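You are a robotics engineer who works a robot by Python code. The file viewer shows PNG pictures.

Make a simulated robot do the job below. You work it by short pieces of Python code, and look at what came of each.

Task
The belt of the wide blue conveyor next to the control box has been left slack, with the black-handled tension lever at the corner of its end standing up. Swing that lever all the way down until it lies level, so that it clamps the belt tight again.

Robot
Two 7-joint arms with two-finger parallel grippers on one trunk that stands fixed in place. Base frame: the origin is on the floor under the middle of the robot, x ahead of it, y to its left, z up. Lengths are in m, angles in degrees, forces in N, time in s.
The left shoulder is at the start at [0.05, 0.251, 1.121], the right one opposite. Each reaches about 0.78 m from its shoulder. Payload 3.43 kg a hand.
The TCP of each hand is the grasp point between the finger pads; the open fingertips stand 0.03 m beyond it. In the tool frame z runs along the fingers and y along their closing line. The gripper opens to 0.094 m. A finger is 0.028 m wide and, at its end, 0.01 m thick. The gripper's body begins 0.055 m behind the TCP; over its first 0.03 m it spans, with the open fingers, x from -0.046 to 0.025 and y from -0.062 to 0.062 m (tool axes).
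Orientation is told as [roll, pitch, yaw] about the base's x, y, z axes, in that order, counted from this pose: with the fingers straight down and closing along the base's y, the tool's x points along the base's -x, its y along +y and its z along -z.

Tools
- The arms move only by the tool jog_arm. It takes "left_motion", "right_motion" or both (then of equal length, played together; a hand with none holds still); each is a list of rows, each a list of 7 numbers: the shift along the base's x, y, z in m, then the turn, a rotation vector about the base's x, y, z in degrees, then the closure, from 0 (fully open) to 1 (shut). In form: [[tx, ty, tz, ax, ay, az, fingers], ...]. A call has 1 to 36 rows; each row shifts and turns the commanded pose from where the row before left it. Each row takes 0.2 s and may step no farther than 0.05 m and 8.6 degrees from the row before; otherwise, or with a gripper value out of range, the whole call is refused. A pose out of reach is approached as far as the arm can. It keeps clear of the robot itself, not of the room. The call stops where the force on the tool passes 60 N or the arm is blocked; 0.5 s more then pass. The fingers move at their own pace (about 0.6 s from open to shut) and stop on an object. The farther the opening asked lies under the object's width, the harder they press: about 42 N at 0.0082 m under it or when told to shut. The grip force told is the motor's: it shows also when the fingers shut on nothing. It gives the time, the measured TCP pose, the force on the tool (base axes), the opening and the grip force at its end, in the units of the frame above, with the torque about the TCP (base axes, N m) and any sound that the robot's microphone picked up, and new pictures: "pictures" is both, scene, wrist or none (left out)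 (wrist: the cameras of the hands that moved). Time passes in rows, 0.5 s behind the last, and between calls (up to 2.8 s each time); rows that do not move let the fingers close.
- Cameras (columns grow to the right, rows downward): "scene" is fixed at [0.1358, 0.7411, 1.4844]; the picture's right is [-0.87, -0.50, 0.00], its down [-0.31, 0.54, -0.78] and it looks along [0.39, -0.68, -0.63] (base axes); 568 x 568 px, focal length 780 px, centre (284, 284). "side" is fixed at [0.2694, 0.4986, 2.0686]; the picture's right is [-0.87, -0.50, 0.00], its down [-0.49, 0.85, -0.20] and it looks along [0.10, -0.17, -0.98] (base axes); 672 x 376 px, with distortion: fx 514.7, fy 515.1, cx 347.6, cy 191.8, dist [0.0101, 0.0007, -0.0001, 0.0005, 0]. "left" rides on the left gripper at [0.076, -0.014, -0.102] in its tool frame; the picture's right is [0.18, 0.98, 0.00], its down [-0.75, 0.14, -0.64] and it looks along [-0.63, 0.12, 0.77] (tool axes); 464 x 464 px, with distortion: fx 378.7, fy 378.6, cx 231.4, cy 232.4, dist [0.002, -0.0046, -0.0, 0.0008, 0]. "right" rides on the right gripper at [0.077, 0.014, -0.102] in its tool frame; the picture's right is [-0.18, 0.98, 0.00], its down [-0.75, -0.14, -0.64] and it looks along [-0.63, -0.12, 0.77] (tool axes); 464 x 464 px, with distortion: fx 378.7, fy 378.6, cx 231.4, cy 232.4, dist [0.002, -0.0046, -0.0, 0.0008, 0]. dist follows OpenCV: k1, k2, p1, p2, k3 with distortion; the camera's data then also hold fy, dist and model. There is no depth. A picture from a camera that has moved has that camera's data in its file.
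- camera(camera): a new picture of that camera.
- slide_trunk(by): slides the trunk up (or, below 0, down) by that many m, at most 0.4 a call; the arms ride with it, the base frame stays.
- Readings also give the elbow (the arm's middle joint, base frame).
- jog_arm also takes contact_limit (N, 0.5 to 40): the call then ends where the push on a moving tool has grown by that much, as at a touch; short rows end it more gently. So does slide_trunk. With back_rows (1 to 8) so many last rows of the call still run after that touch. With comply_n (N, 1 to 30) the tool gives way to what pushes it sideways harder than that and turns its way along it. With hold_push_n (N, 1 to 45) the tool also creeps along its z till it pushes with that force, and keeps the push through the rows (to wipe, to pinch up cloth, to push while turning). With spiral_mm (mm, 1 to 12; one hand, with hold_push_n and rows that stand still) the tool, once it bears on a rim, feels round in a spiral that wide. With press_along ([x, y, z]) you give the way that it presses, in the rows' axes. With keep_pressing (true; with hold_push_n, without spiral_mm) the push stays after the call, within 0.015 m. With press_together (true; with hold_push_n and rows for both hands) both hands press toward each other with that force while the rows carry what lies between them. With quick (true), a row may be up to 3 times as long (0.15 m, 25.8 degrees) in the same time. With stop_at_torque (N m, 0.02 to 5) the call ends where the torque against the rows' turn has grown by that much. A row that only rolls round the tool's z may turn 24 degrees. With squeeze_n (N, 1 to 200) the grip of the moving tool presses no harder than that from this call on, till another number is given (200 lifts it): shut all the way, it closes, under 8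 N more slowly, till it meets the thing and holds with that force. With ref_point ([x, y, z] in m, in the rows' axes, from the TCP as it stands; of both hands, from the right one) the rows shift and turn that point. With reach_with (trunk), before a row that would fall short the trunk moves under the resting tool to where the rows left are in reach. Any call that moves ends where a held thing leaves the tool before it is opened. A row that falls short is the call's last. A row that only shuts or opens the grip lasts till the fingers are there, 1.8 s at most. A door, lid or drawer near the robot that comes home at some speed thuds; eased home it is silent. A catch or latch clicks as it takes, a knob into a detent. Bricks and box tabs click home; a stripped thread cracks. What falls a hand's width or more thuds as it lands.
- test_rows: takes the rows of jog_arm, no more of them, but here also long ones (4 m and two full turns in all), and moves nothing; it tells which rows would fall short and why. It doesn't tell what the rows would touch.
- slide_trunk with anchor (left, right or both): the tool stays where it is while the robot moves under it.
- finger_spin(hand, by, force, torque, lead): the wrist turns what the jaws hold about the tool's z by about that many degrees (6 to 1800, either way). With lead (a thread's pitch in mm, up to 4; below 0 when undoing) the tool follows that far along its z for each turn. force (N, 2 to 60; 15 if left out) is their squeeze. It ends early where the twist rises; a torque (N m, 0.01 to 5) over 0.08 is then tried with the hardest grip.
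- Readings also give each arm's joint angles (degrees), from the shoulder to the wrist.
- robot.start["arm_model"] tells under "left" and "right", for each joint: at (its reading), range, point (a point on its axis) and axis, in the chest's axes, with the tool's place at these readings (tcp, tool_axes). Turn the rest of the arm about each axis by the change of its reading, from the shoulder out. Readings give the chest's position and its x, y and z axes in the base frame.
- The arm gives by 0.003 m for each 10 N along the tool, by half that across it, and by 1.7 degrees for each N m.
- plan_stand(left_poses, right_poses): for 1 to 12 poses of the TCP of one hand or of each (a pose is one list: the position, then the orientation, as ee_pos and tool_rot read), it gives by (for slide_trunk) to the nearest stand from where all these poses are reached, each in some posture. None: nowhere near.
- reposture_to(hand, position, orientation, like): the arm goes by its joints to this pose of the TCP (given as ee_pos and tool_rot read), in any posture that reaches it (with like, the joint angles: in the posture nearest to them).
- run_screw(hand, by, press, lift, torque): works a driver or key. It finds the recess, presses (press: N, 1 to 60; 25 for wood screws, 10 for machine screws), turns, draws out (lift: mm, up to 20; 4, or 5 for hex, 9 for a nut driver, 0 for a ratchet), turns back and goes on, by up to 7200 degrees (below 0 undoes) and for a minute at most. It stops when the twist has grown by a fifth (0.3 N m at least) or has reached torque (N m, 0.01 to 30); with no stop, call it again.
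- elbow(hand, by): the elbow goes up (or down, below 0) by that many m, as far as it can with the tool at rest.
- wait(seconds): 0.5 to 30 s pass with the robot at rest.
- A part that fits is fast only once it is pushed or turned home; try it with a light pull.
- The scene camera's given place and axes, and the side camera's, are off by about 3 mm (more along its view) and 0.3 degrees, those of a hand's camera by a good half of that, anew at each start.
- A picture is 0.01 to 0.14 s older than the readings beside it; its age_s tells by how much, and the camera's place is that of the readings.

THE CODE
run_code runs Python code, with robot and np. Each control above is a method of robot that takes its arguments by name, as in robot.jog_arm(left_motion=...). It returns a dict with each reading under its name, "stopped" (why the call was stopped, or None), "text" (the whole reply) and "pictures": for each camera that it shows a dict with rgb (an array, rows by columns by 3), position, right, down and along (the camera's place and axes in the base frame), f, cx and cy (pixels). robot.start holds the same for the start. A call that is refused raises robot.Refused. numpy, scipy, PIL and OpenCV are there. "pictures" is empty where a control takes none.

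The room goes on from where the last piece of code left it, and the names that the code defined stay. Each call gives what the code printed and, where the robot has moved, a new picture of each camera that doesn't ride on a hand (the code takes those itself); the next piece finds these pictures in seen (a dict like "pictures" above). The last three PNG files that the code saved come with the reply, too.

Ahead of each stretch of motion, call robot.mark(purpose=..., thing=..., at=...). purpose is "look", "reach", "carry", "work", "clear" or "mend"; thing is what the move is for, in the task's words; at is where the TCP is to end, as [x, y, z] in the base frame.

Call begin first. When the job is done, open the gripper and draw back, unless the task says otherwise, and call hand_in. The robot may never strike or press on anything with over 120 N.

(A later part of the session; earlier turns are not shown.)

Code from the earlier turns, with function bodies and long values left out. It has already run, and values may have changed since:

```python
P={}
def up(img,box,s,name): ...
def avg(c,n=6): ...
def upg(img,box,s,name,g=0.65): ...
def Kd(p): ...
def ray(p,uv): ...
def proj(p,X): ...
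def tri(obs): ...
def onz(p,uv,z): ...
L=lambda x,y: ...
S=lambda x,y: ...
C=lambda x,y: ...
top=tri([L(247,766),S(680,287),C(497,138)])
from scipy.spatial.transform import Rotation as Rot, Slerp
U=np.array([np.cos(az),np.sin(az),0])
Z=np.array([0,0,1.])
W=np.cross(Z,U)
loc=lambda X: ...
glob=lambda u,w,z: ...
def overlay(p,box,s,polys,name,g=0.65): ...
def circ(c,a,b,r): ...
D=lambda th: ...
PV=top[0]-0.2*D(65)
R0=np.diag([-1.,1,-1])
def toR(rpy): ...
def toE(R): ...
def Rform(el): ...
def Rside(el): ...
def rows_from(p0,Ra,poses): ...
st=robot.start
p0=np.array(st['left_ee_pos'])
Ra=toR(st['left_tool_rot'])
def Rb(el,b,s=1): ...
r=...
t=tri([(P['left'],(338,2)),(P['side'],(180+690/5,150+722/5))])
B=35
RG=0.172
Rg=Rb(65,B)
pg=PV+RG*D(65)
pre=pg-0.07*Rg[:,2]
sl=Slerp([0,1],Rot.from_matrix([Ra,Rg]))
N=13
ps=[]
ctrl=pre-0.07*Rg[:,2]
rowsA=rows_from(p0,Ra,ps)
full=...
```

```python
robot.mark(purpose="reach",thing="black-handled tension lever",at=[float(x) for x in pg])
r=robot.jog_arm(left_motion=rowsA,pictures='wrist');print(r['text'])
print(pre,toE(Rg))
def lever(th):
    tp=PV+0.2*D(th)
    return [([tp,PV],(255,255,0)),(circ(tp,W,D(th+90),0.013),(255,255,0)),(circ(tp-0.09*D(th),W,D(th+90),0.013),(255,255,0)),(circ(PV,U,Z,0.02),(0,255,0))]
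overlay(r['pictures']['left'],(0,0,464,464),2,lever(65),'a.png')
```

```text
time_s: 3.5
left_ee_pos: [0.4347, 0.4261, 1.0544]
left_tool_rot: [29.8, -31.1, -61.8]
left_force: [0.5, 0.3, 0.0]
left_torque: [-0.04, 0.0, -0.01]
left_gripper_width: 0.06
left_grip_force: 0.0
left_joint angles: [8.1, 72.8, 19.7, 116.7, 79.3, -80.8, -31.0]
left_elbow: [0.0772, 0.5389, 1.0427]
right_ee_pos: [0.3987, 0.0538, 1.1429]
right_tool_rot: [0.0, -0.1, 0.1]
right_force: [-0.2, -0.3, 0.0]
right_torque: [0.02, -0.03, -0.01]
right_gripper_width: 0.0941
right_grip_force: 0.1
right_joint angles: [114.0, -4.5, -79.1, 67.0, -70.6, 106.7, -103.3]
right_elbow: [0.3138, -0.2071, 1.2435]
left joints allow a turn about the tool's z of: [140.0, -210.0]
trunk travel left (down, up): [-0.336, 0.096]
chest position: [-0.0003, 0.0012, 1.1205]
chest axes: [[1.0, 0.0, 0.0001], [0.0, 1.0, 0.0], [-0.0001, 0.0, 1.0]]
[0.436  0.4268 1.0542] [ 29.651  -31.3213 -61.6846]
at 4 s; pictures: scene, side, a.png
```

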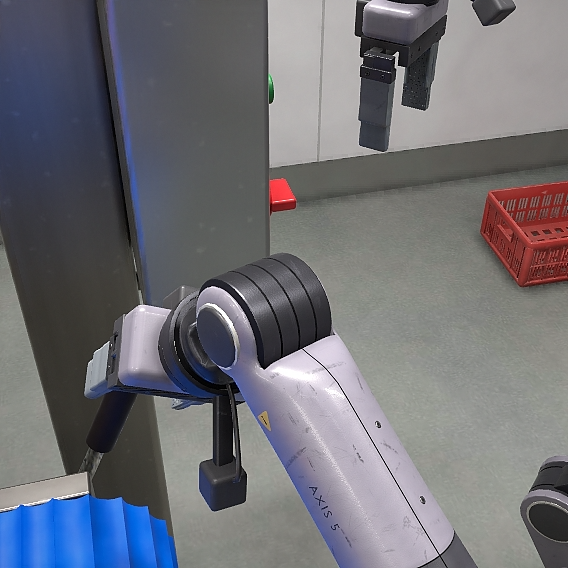

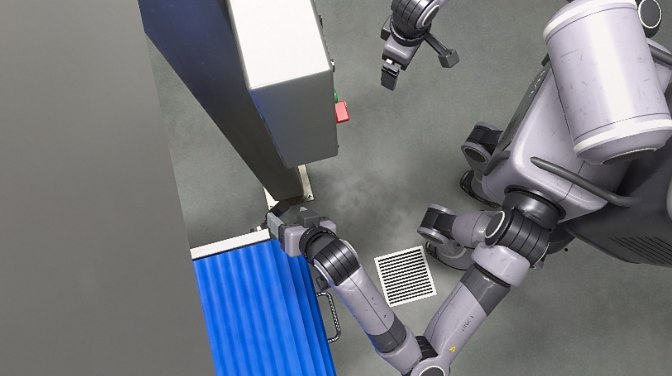

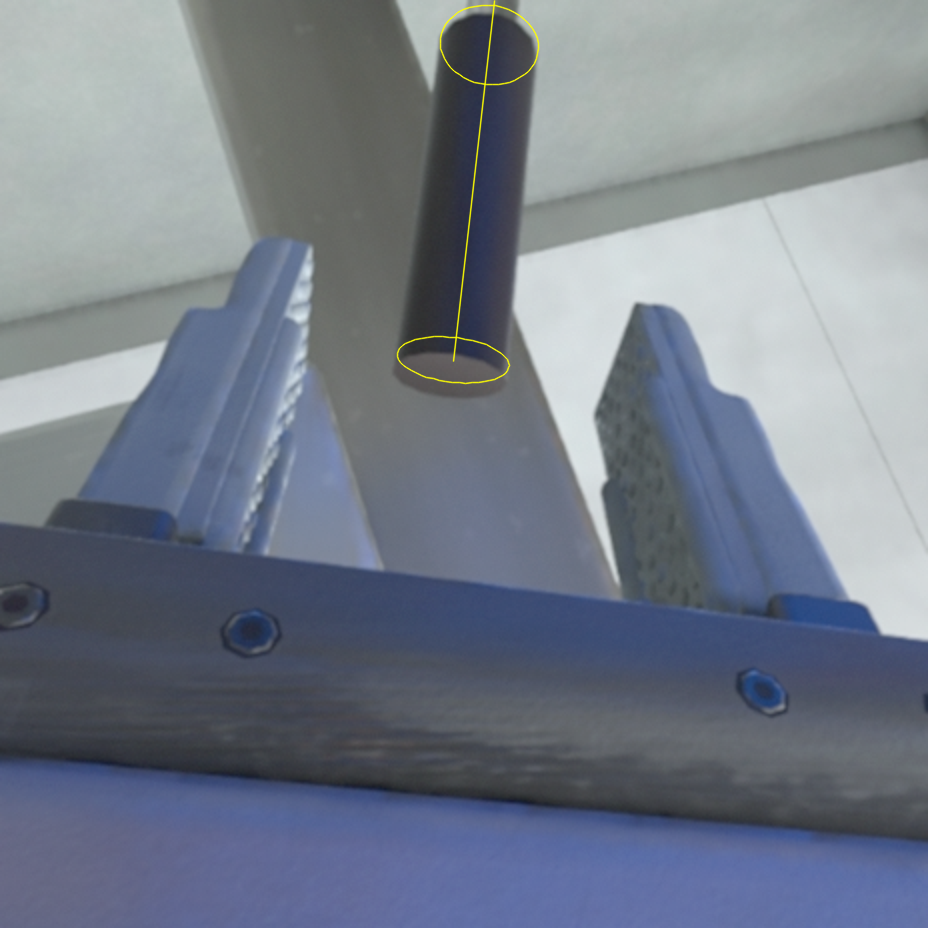

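```python
P['l2']=r['pictures']['left']
top2=tri([L(247,766),S(680,287),C(497,138),(P['l2'],(451/2,374/2))]);print(top2,loc(top2[0]))
bot2=tri([L(402,598),S(508,440),C(302,584),(P['l2'],(487/2,52/2))]);print(bot2,loc(bot2[0]))
d=loc(top2[0])-loc(bot2[0]);print(np.degrees(np.arctan2(d[2],d[0])),np.linalg.norm(d))
assert np.linalg.norm(top2[0]-top[0])<0.006
PV=top2[0]-0.2*D(65);pg=PV+RG*D(65);print(loc(PV))
pc=np.array(r['left_ee_pos'])
dp=pg-pc
rows=[[*map(float,dp*f),0,0,0,0.35] for f in (0.17,0.27,0.27,0.19,0.10)]+[[0,0,0,0,0,0,1.0]]
robot.mark(purpose="reach",thing="black-handled tension lever",at=[float(x) for x in pg])
r=robot.jog_arm(left_motion=rows,pictures='wrist');print(r['text']);print(pg)
overlay(r['pictures']['left'],(0,0,464,464),2,lever(65),'a.png')
```

```text
(array([0.4721, 0.407 , 1.0296]), [[0.1, 0.7], [0.4, 0.1], [0.6, -1.1], [1.3, -2.6]]) [0.0534 0.0213 1.0296]
(array([0.4996, 0.4339, 0.9467]), [[-0.1, 0.3], [0.2, -0.1], [0.4, -0.4], [1.2, -1.7]]) [0.0148 0.0216 0.9467]
65.07633909707044 0.0913970216036563
[-0.0312  0.0213  0.8483]
time_s: 5.9
left_ee_pos: [0.4801, 0.4142, 1.0039]
left_tool_rot: [29.7, -31.1, -61.7]
left_force: [0.5, -1.1, -0.2]
left_torque: [0.0, -0.02, 0.01]
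left_gripper_width: 0.0299
left_grip_force: 42.3
left_joint angles: [21.4, 70.8, -4.0, 111.2, 72.3, -71.5, -30.3]
left_elbow: [0.1059, 0.5322, 1.0381]
right_ee_pos: [0.3988, 0.0538, 1.1429]
right_tool_rot: [0.0, 0.0, 0.1]
right_force: [0.2, -0.4, 0.2]
right_torque: [-0.02, 0.01, 0.04]
right_gripper_width: 0.0941
right_grip_force: 0.0
right_joint angles: [114.0, -4.5, -79.1, 67.0, -70.6, 106.7, -103.3]
right_elbow: [0.3138, -0.2071, 1.2435]
left joints allow a turn about the tool's z of: [140.0, -230.0]
trunk travel left (down, up): [-0.336, 0.096]
chest position: [-0.0003, 0.0012, 1.1205]
chest axes: [[1.0, 0.0, 0.0], [0.0, 1.0, 0.0], [0.0, 0.0, 1.0]]
[0.4805 0.4153 1.0042]
at 6 s; pictures: scene, side, a.png
```

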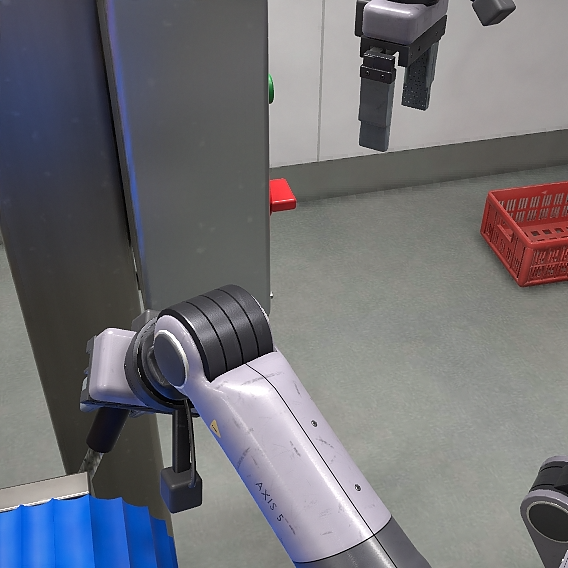

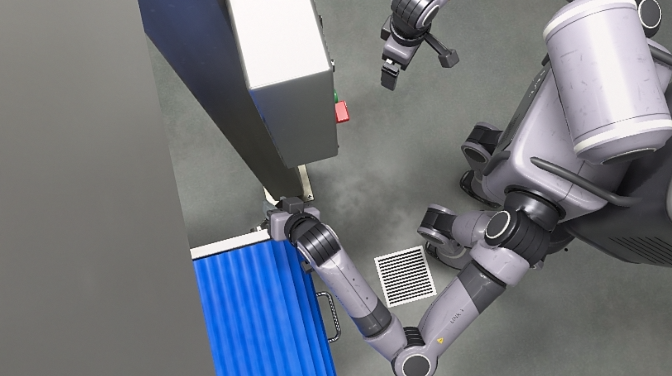

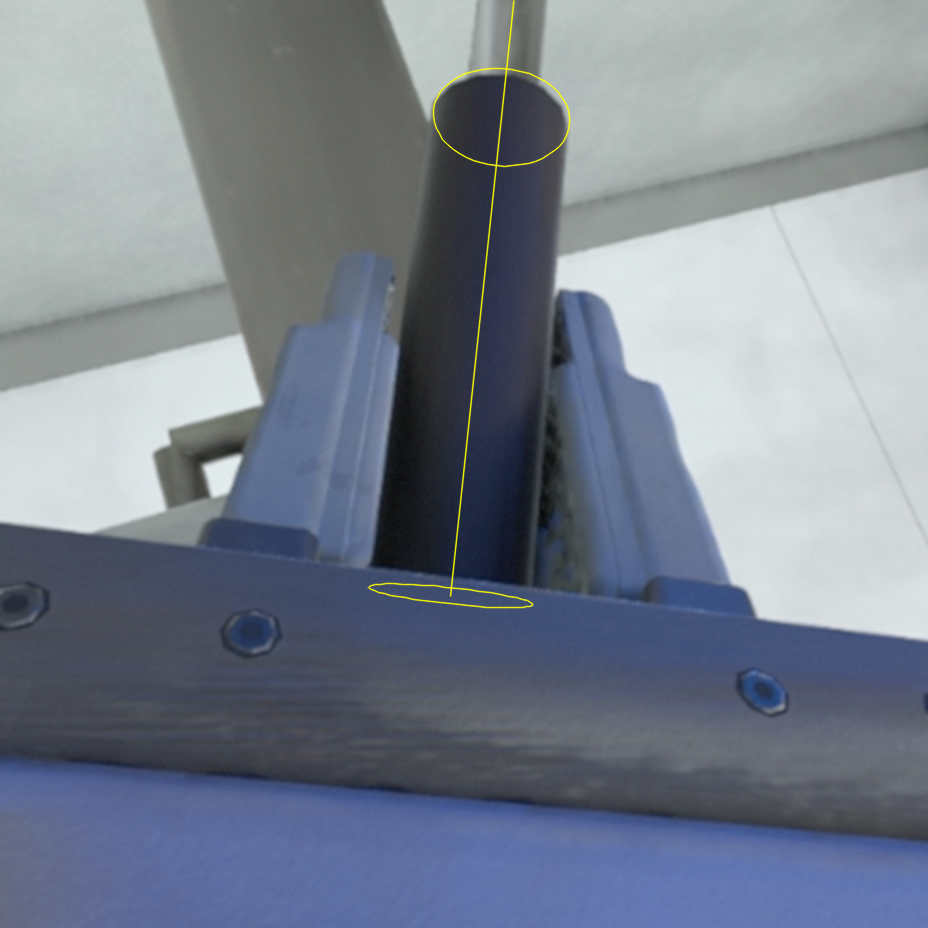

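```python
pG=np.array(r['left_ee_pos']);RGm=toR(r['left_tool_rot'])
AX=np.cross(D(65),D(0));AX/=np.linalg.norm(AX);print(AX)
def arc(p,steps,pv):
    rows=[]
    for a in steps:
        q=pv+Rot.from_rotvec(AX*a,degrees=True).apply(p-pv);rows.append([*map(float,q-p),*map(float,AX*a),1.0]);p=q
    return rows,p
def rep(r):
    p=np.array(r['left_ee_pos']);l=loc(p)-loc(PV);th=np.degrees(np.arctan2(l[2],l[0]));F=np.array(r['left_force'])
    print('stopped',r['stopped'],'angle',th,'radius',np.hypot(l[0],l[2]),'w',l[1],'turn',Rot.from_matrix(toR(r['left_tool_rot'])@RGm.T).as_rotvec(degrees=True)@AX)
    print('F rad,tan(up),w',F@D(th),F@D(th+90),F@W,'T ax',np.array(r['left_torque'])@AX)
rep(r)
rows,pcmd=arc(pG,[1,2,3,3,3,3,3,3,3,3,3,2],PV)
robot.mark(purpose="work",thing="black-handled tension lever",at=[float(x) for x in PV+RG*D(0)])
r=robot.jog_arm(left_motion=rows,pictures='wrist');print(r['text']);rep(r);print(pcmd)
overlay(r['pictures']['left'],(0,0,464,464),2,lever(33),'a.png')
```

```text
[ 0.7046 -0.7096  0.    ]
stopped None angle 64.62403817316968 radius 0.17216997773049625 w 0.0005157673267037685 turn 0.0
F rad,tan(up),w -0.0005756477703225338 -0.46546972704855494 1.1328449151719704 T ax 0.014191414730730415
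time_s: 8.8
left_ee_pos: [0.4326, 0.3649, 0.9429]
left_tool_rot: [62.9, -17.5, -75.5]
left_force: [7.6, -0.9, 2.6]
left_torque: [0.29, -0.25, 0.15]
left_gripper_width: 0.0299
left_grip_force: 42.4
left_joint angles: [-16.0, 57.4, 6.2, 137.0, 13.9, -57.6, -20.0]
left_elbow: [0.0262, 0.5033, 0.9621]
right_ee_pos: [0.3993, 0.0535, 1.1427]
right_tool_rot: [0.0, 0.0, 0.1]
right_force: [-0.3, 0.1, 0.9]
right_torque: [0.01, 0.0, -0.01]
right_gripper_width: 0.0941
right_grip_force: 0.0
right_joint angles: [114.0, -4.5, -79.1, 67.0, -70.6, 106.7, -103.3]
right_elbow: [0.3138, -0.2071, 1.2435]
left joints allow a turn about the tool's z of: [260.0, -140.0]
trunk travel left (down, up): [-0.336, 0.096]
chest position: [0.0001, 0.0009, 1.1205]
chest axes: [[1.0, 0.0, -0.0005], [0.0, 1.0, 0.0003], [0.0005, -0.0003, 1.0]]
stopped None angle 33.61743982310377 radius 0.170792074924486 w 0.0020274796646834597 turn 33.001374146149224
F rad,tan(up),w -2.5232325109984948 4.79971413402921 5.99383365860619 T ax 0.38173660502357265
[0.4296 0.364  0.9412]
at 9 s; pictures: scene, side, a.png
```

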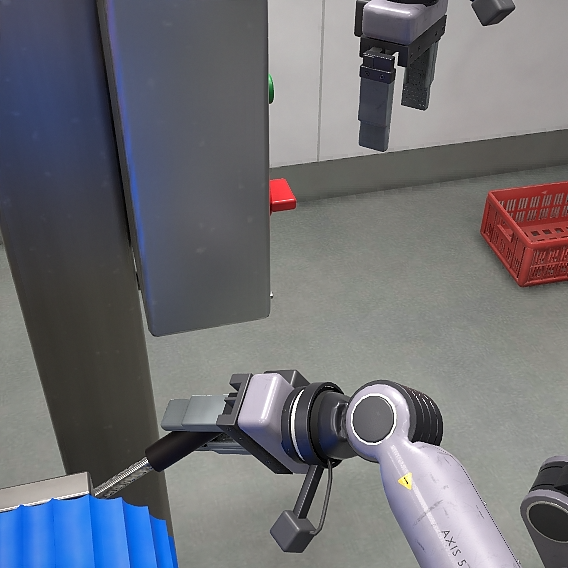

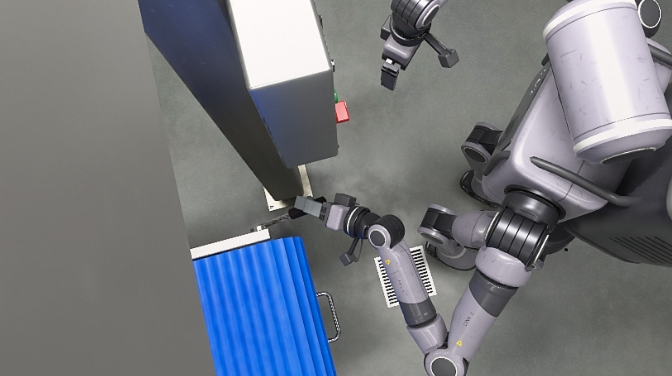

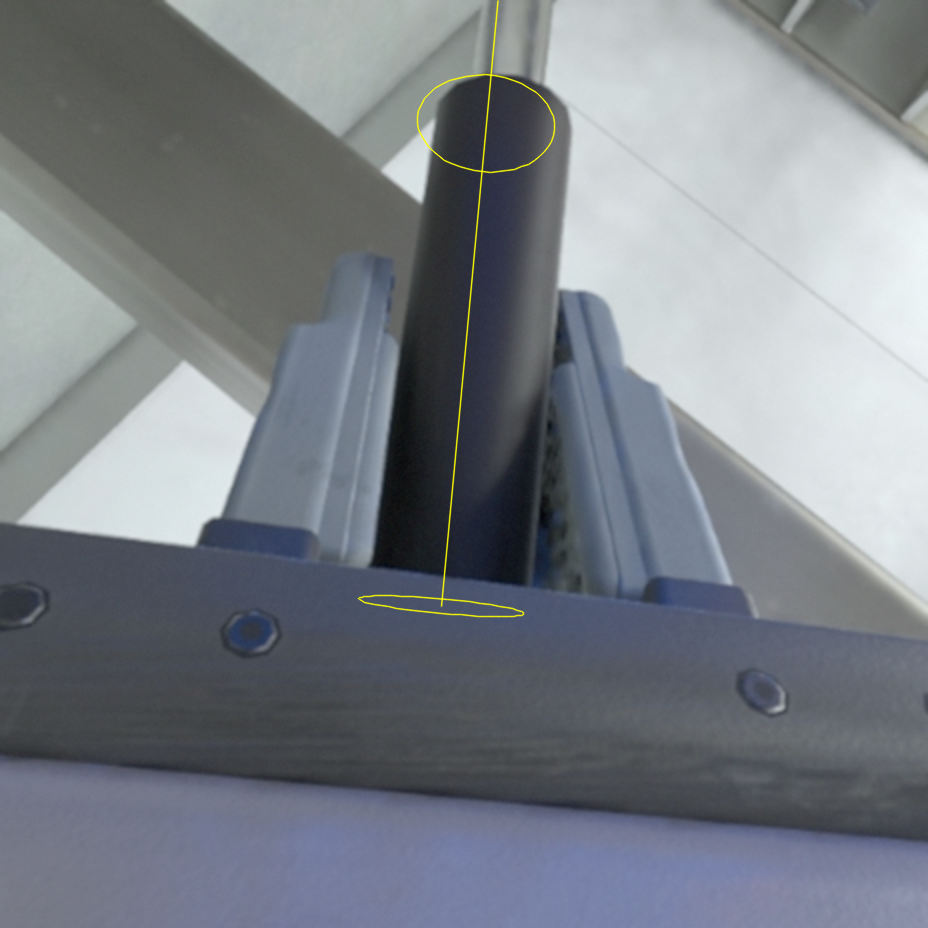

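```python
steps=[1.5,3,3,3,3,3,3,3,3,2.5,2,1.5,1]
rows,pend=arc(pcmd,steps,PV)
corr=0.0015*W-0.0015*U
for row in rows:
    for k in range(3): row[k]+=float(corr[k]/len(rows))
pend=pend+corr
extra,_=arc(pend,[2,2],PV)
t=robot.test_rows(left_motion=rows+extra);print(t['text'],sum(steps))
if t['text'].startswith('every row'):
    robot.mark(purpose="work",thing="black-handled tension lever",at=[float(x) for x in pend])
    r=robot.jog_arm(left_motion=rows,pictures='wrist');print(r['text']);rep(r);pcmd=pend;print(pcmd)
    overlay(r['pictures']['left'],(0,0,464,464),2,lever(0),'a.png')
```

```text
every row is in reach 32.5
time_s: 11.7
left_ee_pos: [0.4148, 0.3489, 0.86]
left_tool_rot: [89.4, -0.6, -79.8]
left_force: [5.7, 11.2, 28.2]
left_torque: [-0.67, 0.77, -0.02]
left_gripper_width: 0.0299
left_grip_force: 41.9
left_joint angles: [-26.5, 18.4, 2.7, 121.2, -57.7, -18.0, -14.5]
left_elbow: [-0.0565, 0.3455, 0.8603]
right_ee_pos: [0.3991, 0.0535, 1.1426]
right_tool_rot: [0.1, -0.1, 0.1]
right_force: [-0.3, -0.2, -0.1]
right_torque: [-0.01, -0.02, -0.03]
right_gripper_width: 0.0941
right_grip_force: 0.1
right_joint angles: [113.9, -4.5, -79.2, 67.1, -70.7, 106.6, -103.2]
right_elbow: [0.3138, -0.2071, 1.2435]
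left joints allow a turn about the tool's z of: [190.0, -220.0]
trunk travel left (down, up): [-0.336, 0.096]
chest position: [-0.0022, 0.0, 1.1222]
chest axes: [[1.0, 0.0, 0.0014], [0.0, 1.0, 0.0007], [-0.0014, -0.0007, 1.0]]
heard: click
stopped None angle 4.014105489056184 radius 0.1665406278280008 w 0.0008381225119158224 turn 64.06220369763815
F rad,tan(up),w -9.933116326515927 28.966397605428728 -3.93077725241654 T ax -1.0184743878087297
[0.4124 0.3449 0.8487]
at 12 s; pictures: scene, side, a.png
```

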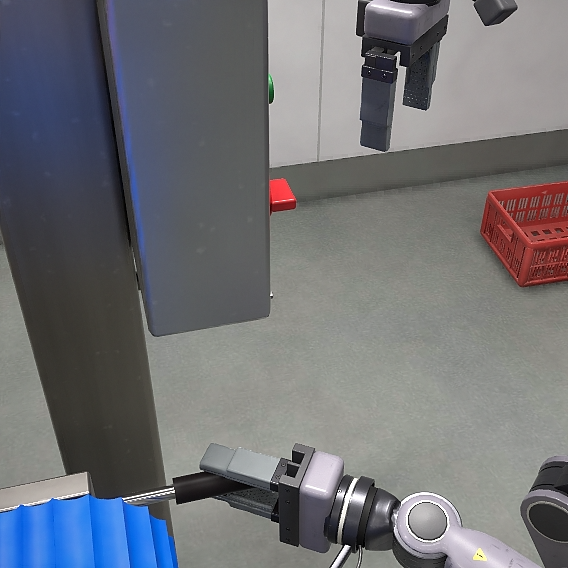

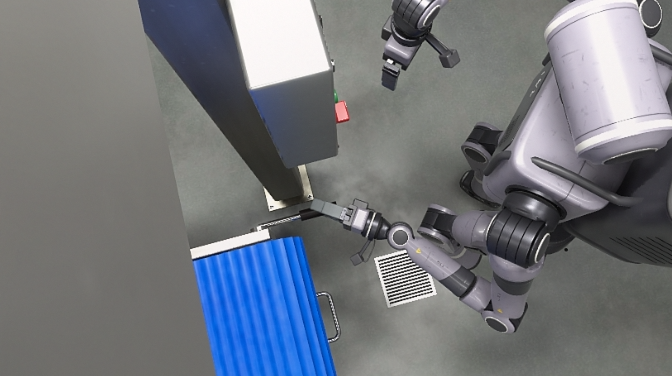

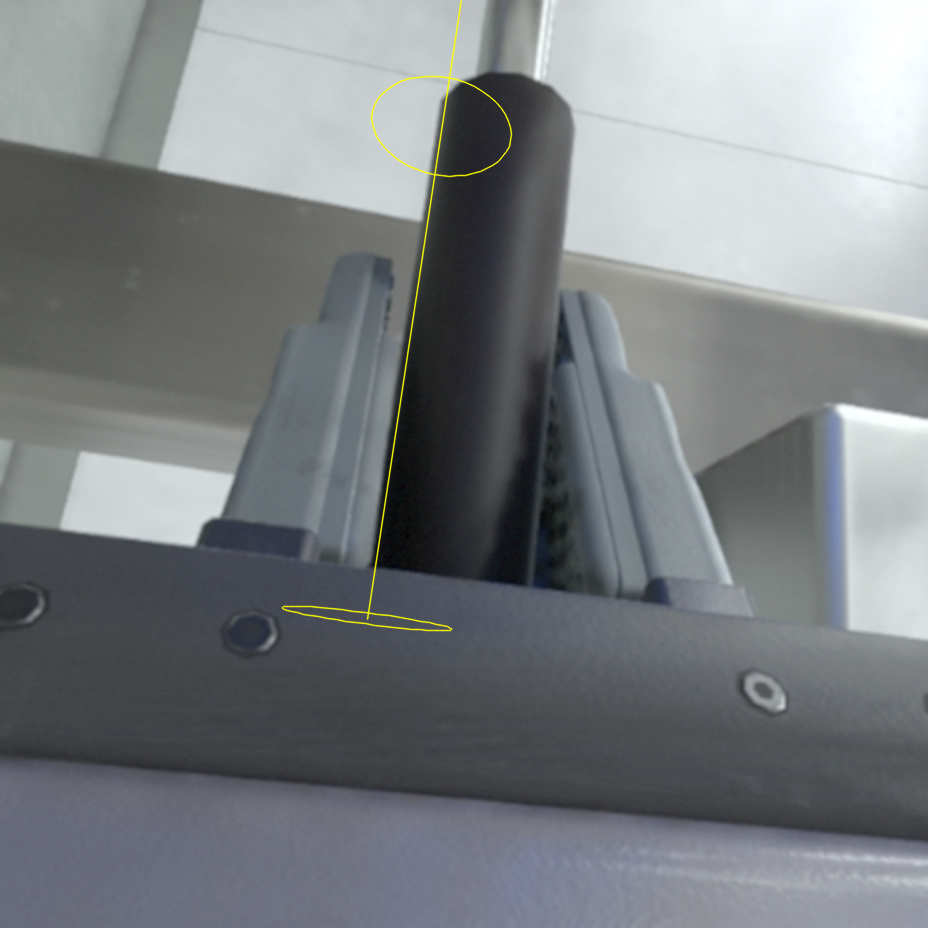

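```python
Q={c:avg(c,4) for c in ['scene','side','left']}
PV2=top2[0]-0.187*D(65);print(loc(PV2))
def lever2(th,col=(255,255,0)):
    tp=PV2+0.187*D(th)
    return [([tp,PV2],col),(circ(tp,W,D(th+90),0.013),col),(circ(tp-0.09*D(th),W,D(th+90),0.013),col)]
overlay(Q['scene'],(90,430,290,540),6,lever2(0),'a.png')
overlay(Q['left'],(130,0,360,320),3,lever2(0),'b.png')
overlay(Q['side'],(235,185,345,255),9,lever2(0),'c.png')
# handle edges in the hand camera -> axis in the lever's plane
g=Q['left']['rgb'].astype(float).mean(2)
def onplane(p,uv):
    o,v=ray(p,uv);return loc(o+v*((PV2-o)@W)/(v@W))
for y in (70,80,90,100,120,140):
    row=g[y];dx=np.diff(row)
    a=195+np.argmin(dx[195:235])+.5;b=270+np.argmax(dx[270:300])+.5
    print(y,a,b,onplane(Q['left'],((a+b)/2,y)))
g=Q['scene']['rgb'].astype(float).mean(2)
for x in (178,184,190,196,202):
    col=g[:,x];dy=np.diff(col);a=465+np.argmin(dy[465:482])+.5;b=492+np.argmax(dy[492:510])+.5
    print(x,a,b,onplane(Q['scene'],(x,(a+b)/2)))
```

```text
[-0.0257  0.0213  0.8601]
70 216.5 286.5 [0.0781 0.0213 0.86  ]
80 215.5 285.5 [0.0825 0.0213 0.8601]
90 213.5 284.5 [0.0869 0.0213 0.86  ]
100 212.5 283.5 [0.0912 0.0213 0.8601]
120 208.5 281.5 [0.0996 0.0213 0.8599]
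140 205.5 278.5 [0.1078 0.0213 0.8597]
178 476.5 503.5 [0.0755 0.0213 0.8574]
184 475.5 502.5 [0.0813 0.0213 0.8569]
190 473.5 501.5 [0.0872 0.0213 0.8573]
196 472.5 499.5 [0.0931 0.0213 0.8576]
202 471.5 498.5 [0.0989 0.0213 0.8572]
at 12 s; pictures: a.png, b.png, c.png
```

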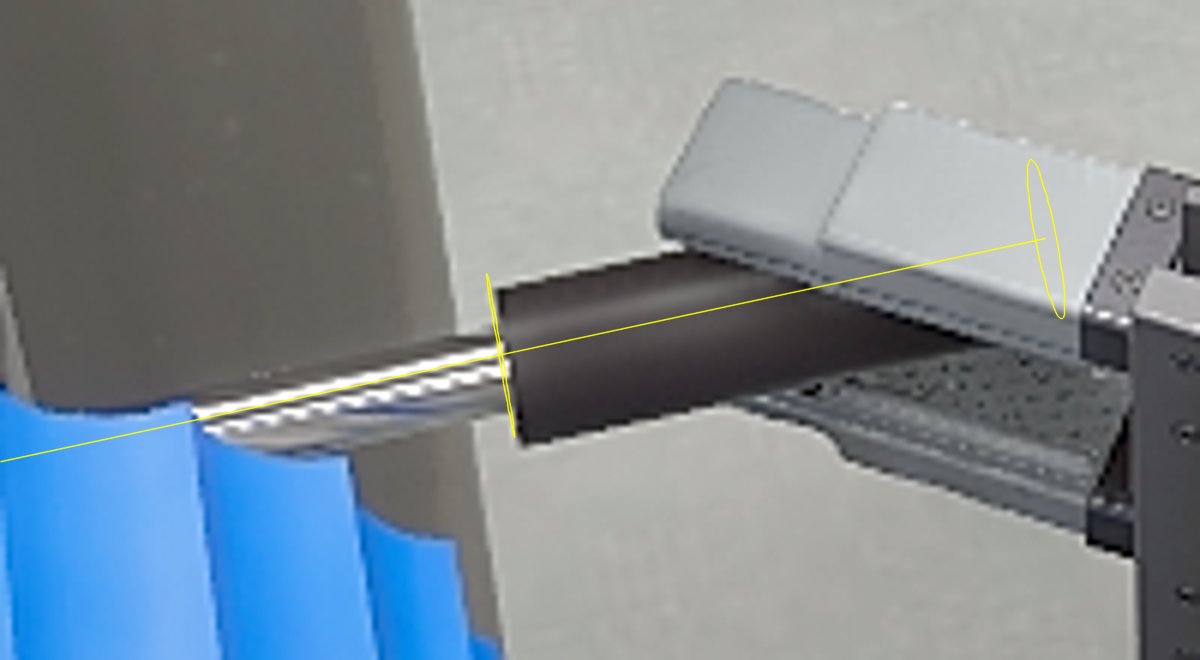

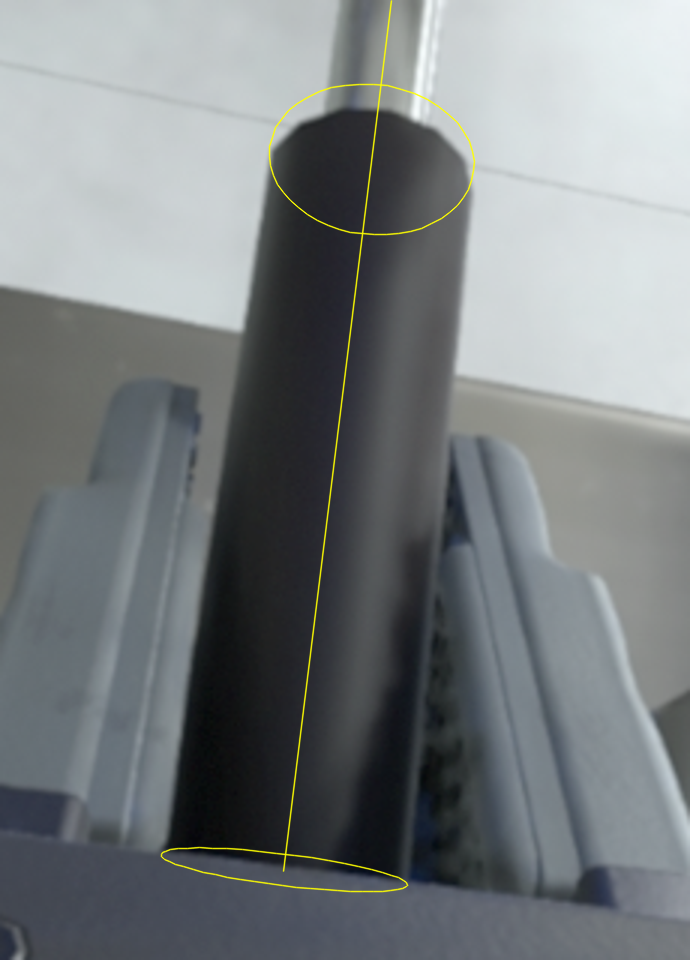

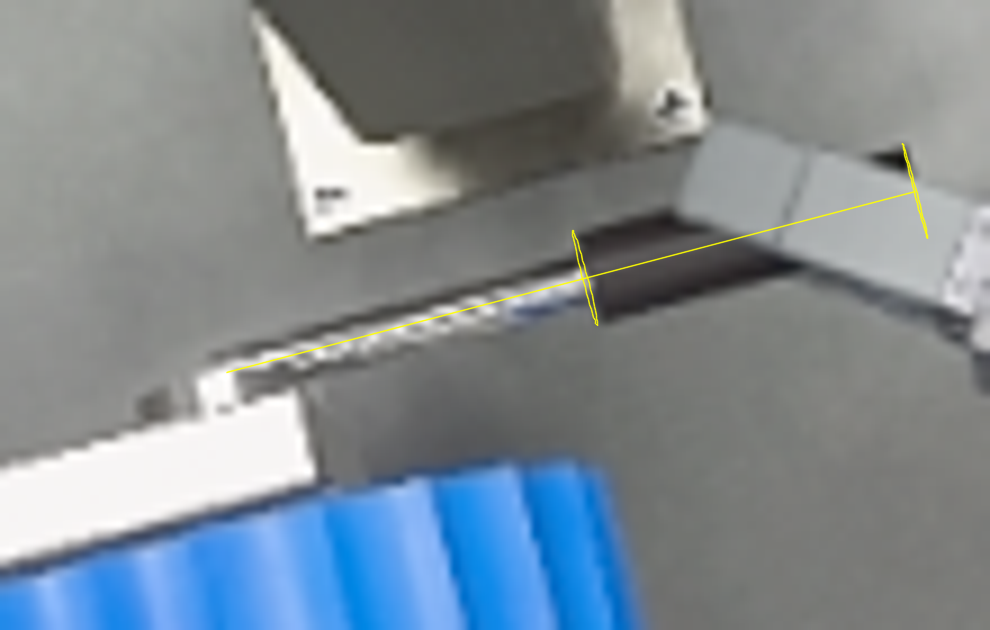

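```python
zt=toR(r['left_tool_rot'])[:,2].copy();zt[2]=0;zt/=np.linalg.norm(zt)
rows=[[0.001,0.002,0.005,0,0,0,0.25],[0.0005,0.001,0.003,0,0,0,0.25],[0,0,0,0,0,0,0.25],[0,0,0,0,0,0,0.25]]
for b,u in [(0.008,0),(0.018,0),(0.025,0),(0.025,0.002),(0.022,0.01),(0.018,0.016),(0.012,0.016),(0.006,0.008)]:
    rows.append([*map(float,-zt*b+Z*u),0,0,0,0.25])
t=robot.test_rows(left_motion=rows);print(t['text'])
if t['text'].startswith('every row'):
    end=np.array(r['left_ee_pos'])+np.array(rows)[4:,:3].sum(0)
    robot.mark(purpose="clear",thing="black-handled tension lever",at=[float(x) for x in end])
    r=robot.jog_arm(left_motion=rows,pictures='both');print(r['text'])
    overlay(r['pictures']['scene'],(90,430,290,540),6,lever2(0),'a.png')
    overlay(r['pictures']['left'],(0,0,464,464),2,lever2(0),'b.png')
```

```text
every row is in reach
time_s: 14.9
left_ee_pos: [0.2838, 0.3281, 0.9096]
left_tool_rot: [89.4, 0.0, -80.4]
left_force: [0.3, -0.8, -0.6]
left_torque: [-0.02, -0.01, -0.01]
left_gripper_width: 0.0699
left_grip_force: 0.1
left_joint angles: [-55.7, -4.1, 14.1, 144.0, -64.0, 2.1, -16.6]
left_elbow: [-0.1854, 0.2328, 0.9395]
right_ee_pos: [0.3997, 0.0559, 1.1432]
right_tool_rot: [0.0, 0.0, 0.1]
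right_force: [-0.6, -0.2, 0.2]
right_torque: [-0.02, -0.02, 0.02]
right_gripper_width: 0.0941
right_grip_force: 0.0
right_joint angles: [114.0, -4.5, -79.1, 67.0, -70.6, 106.7, -103.3]
right_elbow: [0.3138, -0.2071, 1.2435]
left joints allow a turn about the tool's z of: [20.0, -330.0]
trunk travel left (down, up): [-0.336, 0.096]
chest position: [-0.0, -0.0005, 1.1208]
chest axes: [[1.0, 0.0, 0.0], [0.0, 1.0, 0.0001], [0.0, -0.0001, 1.0]]
at 15 s; pictures: scene, side, a.png, b.png
```

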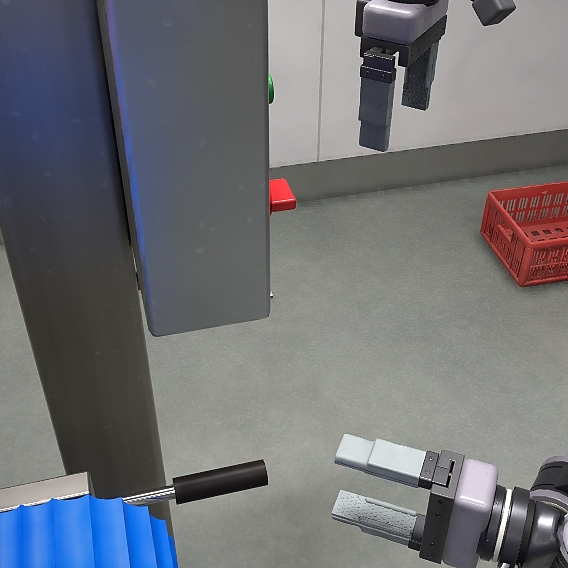

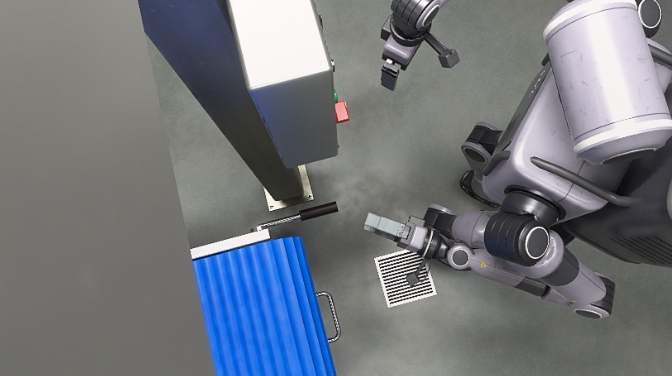

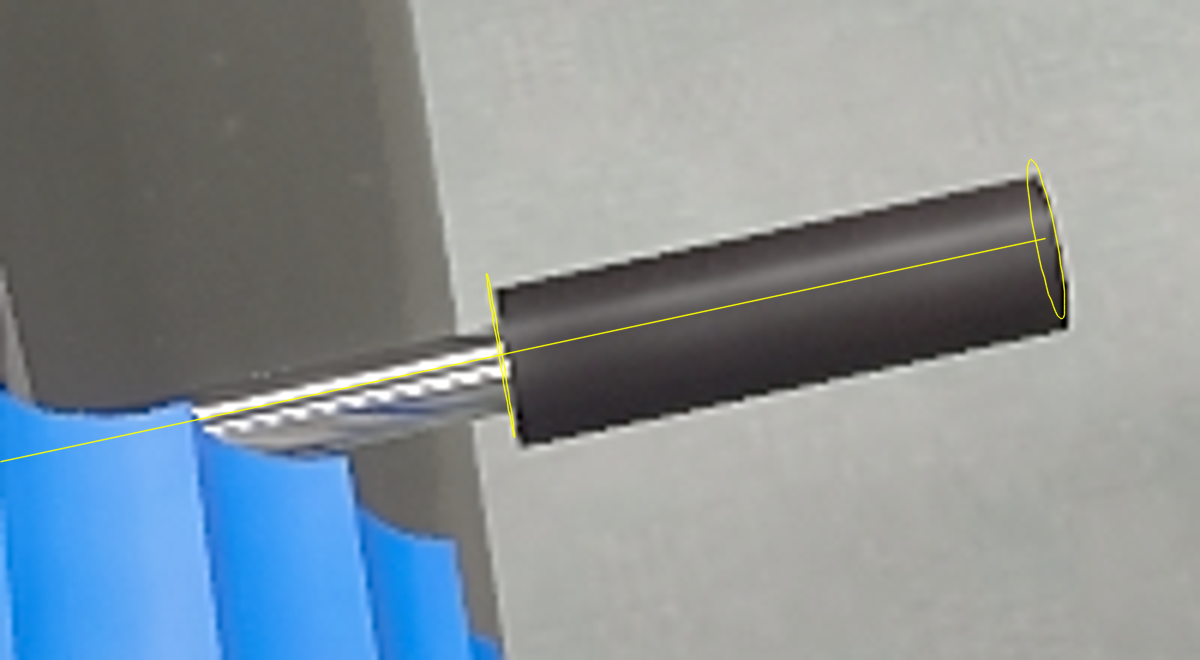

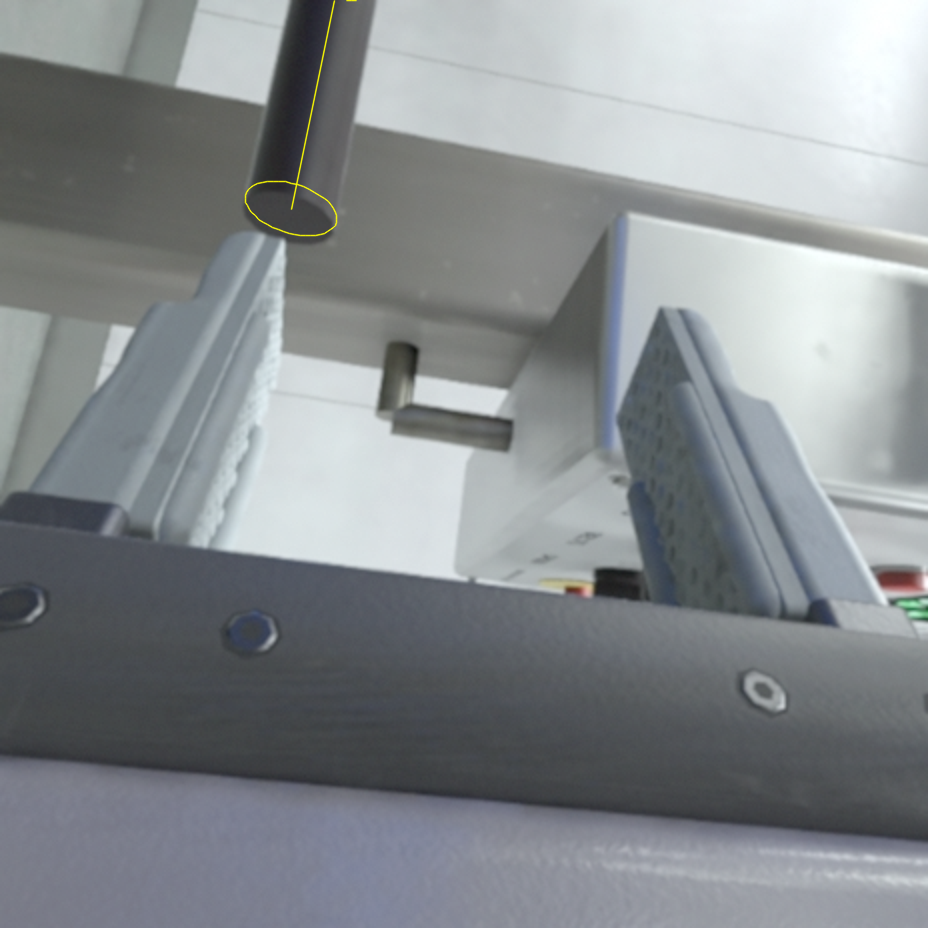

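Request:
hand_in()

```text
Handed in.
```

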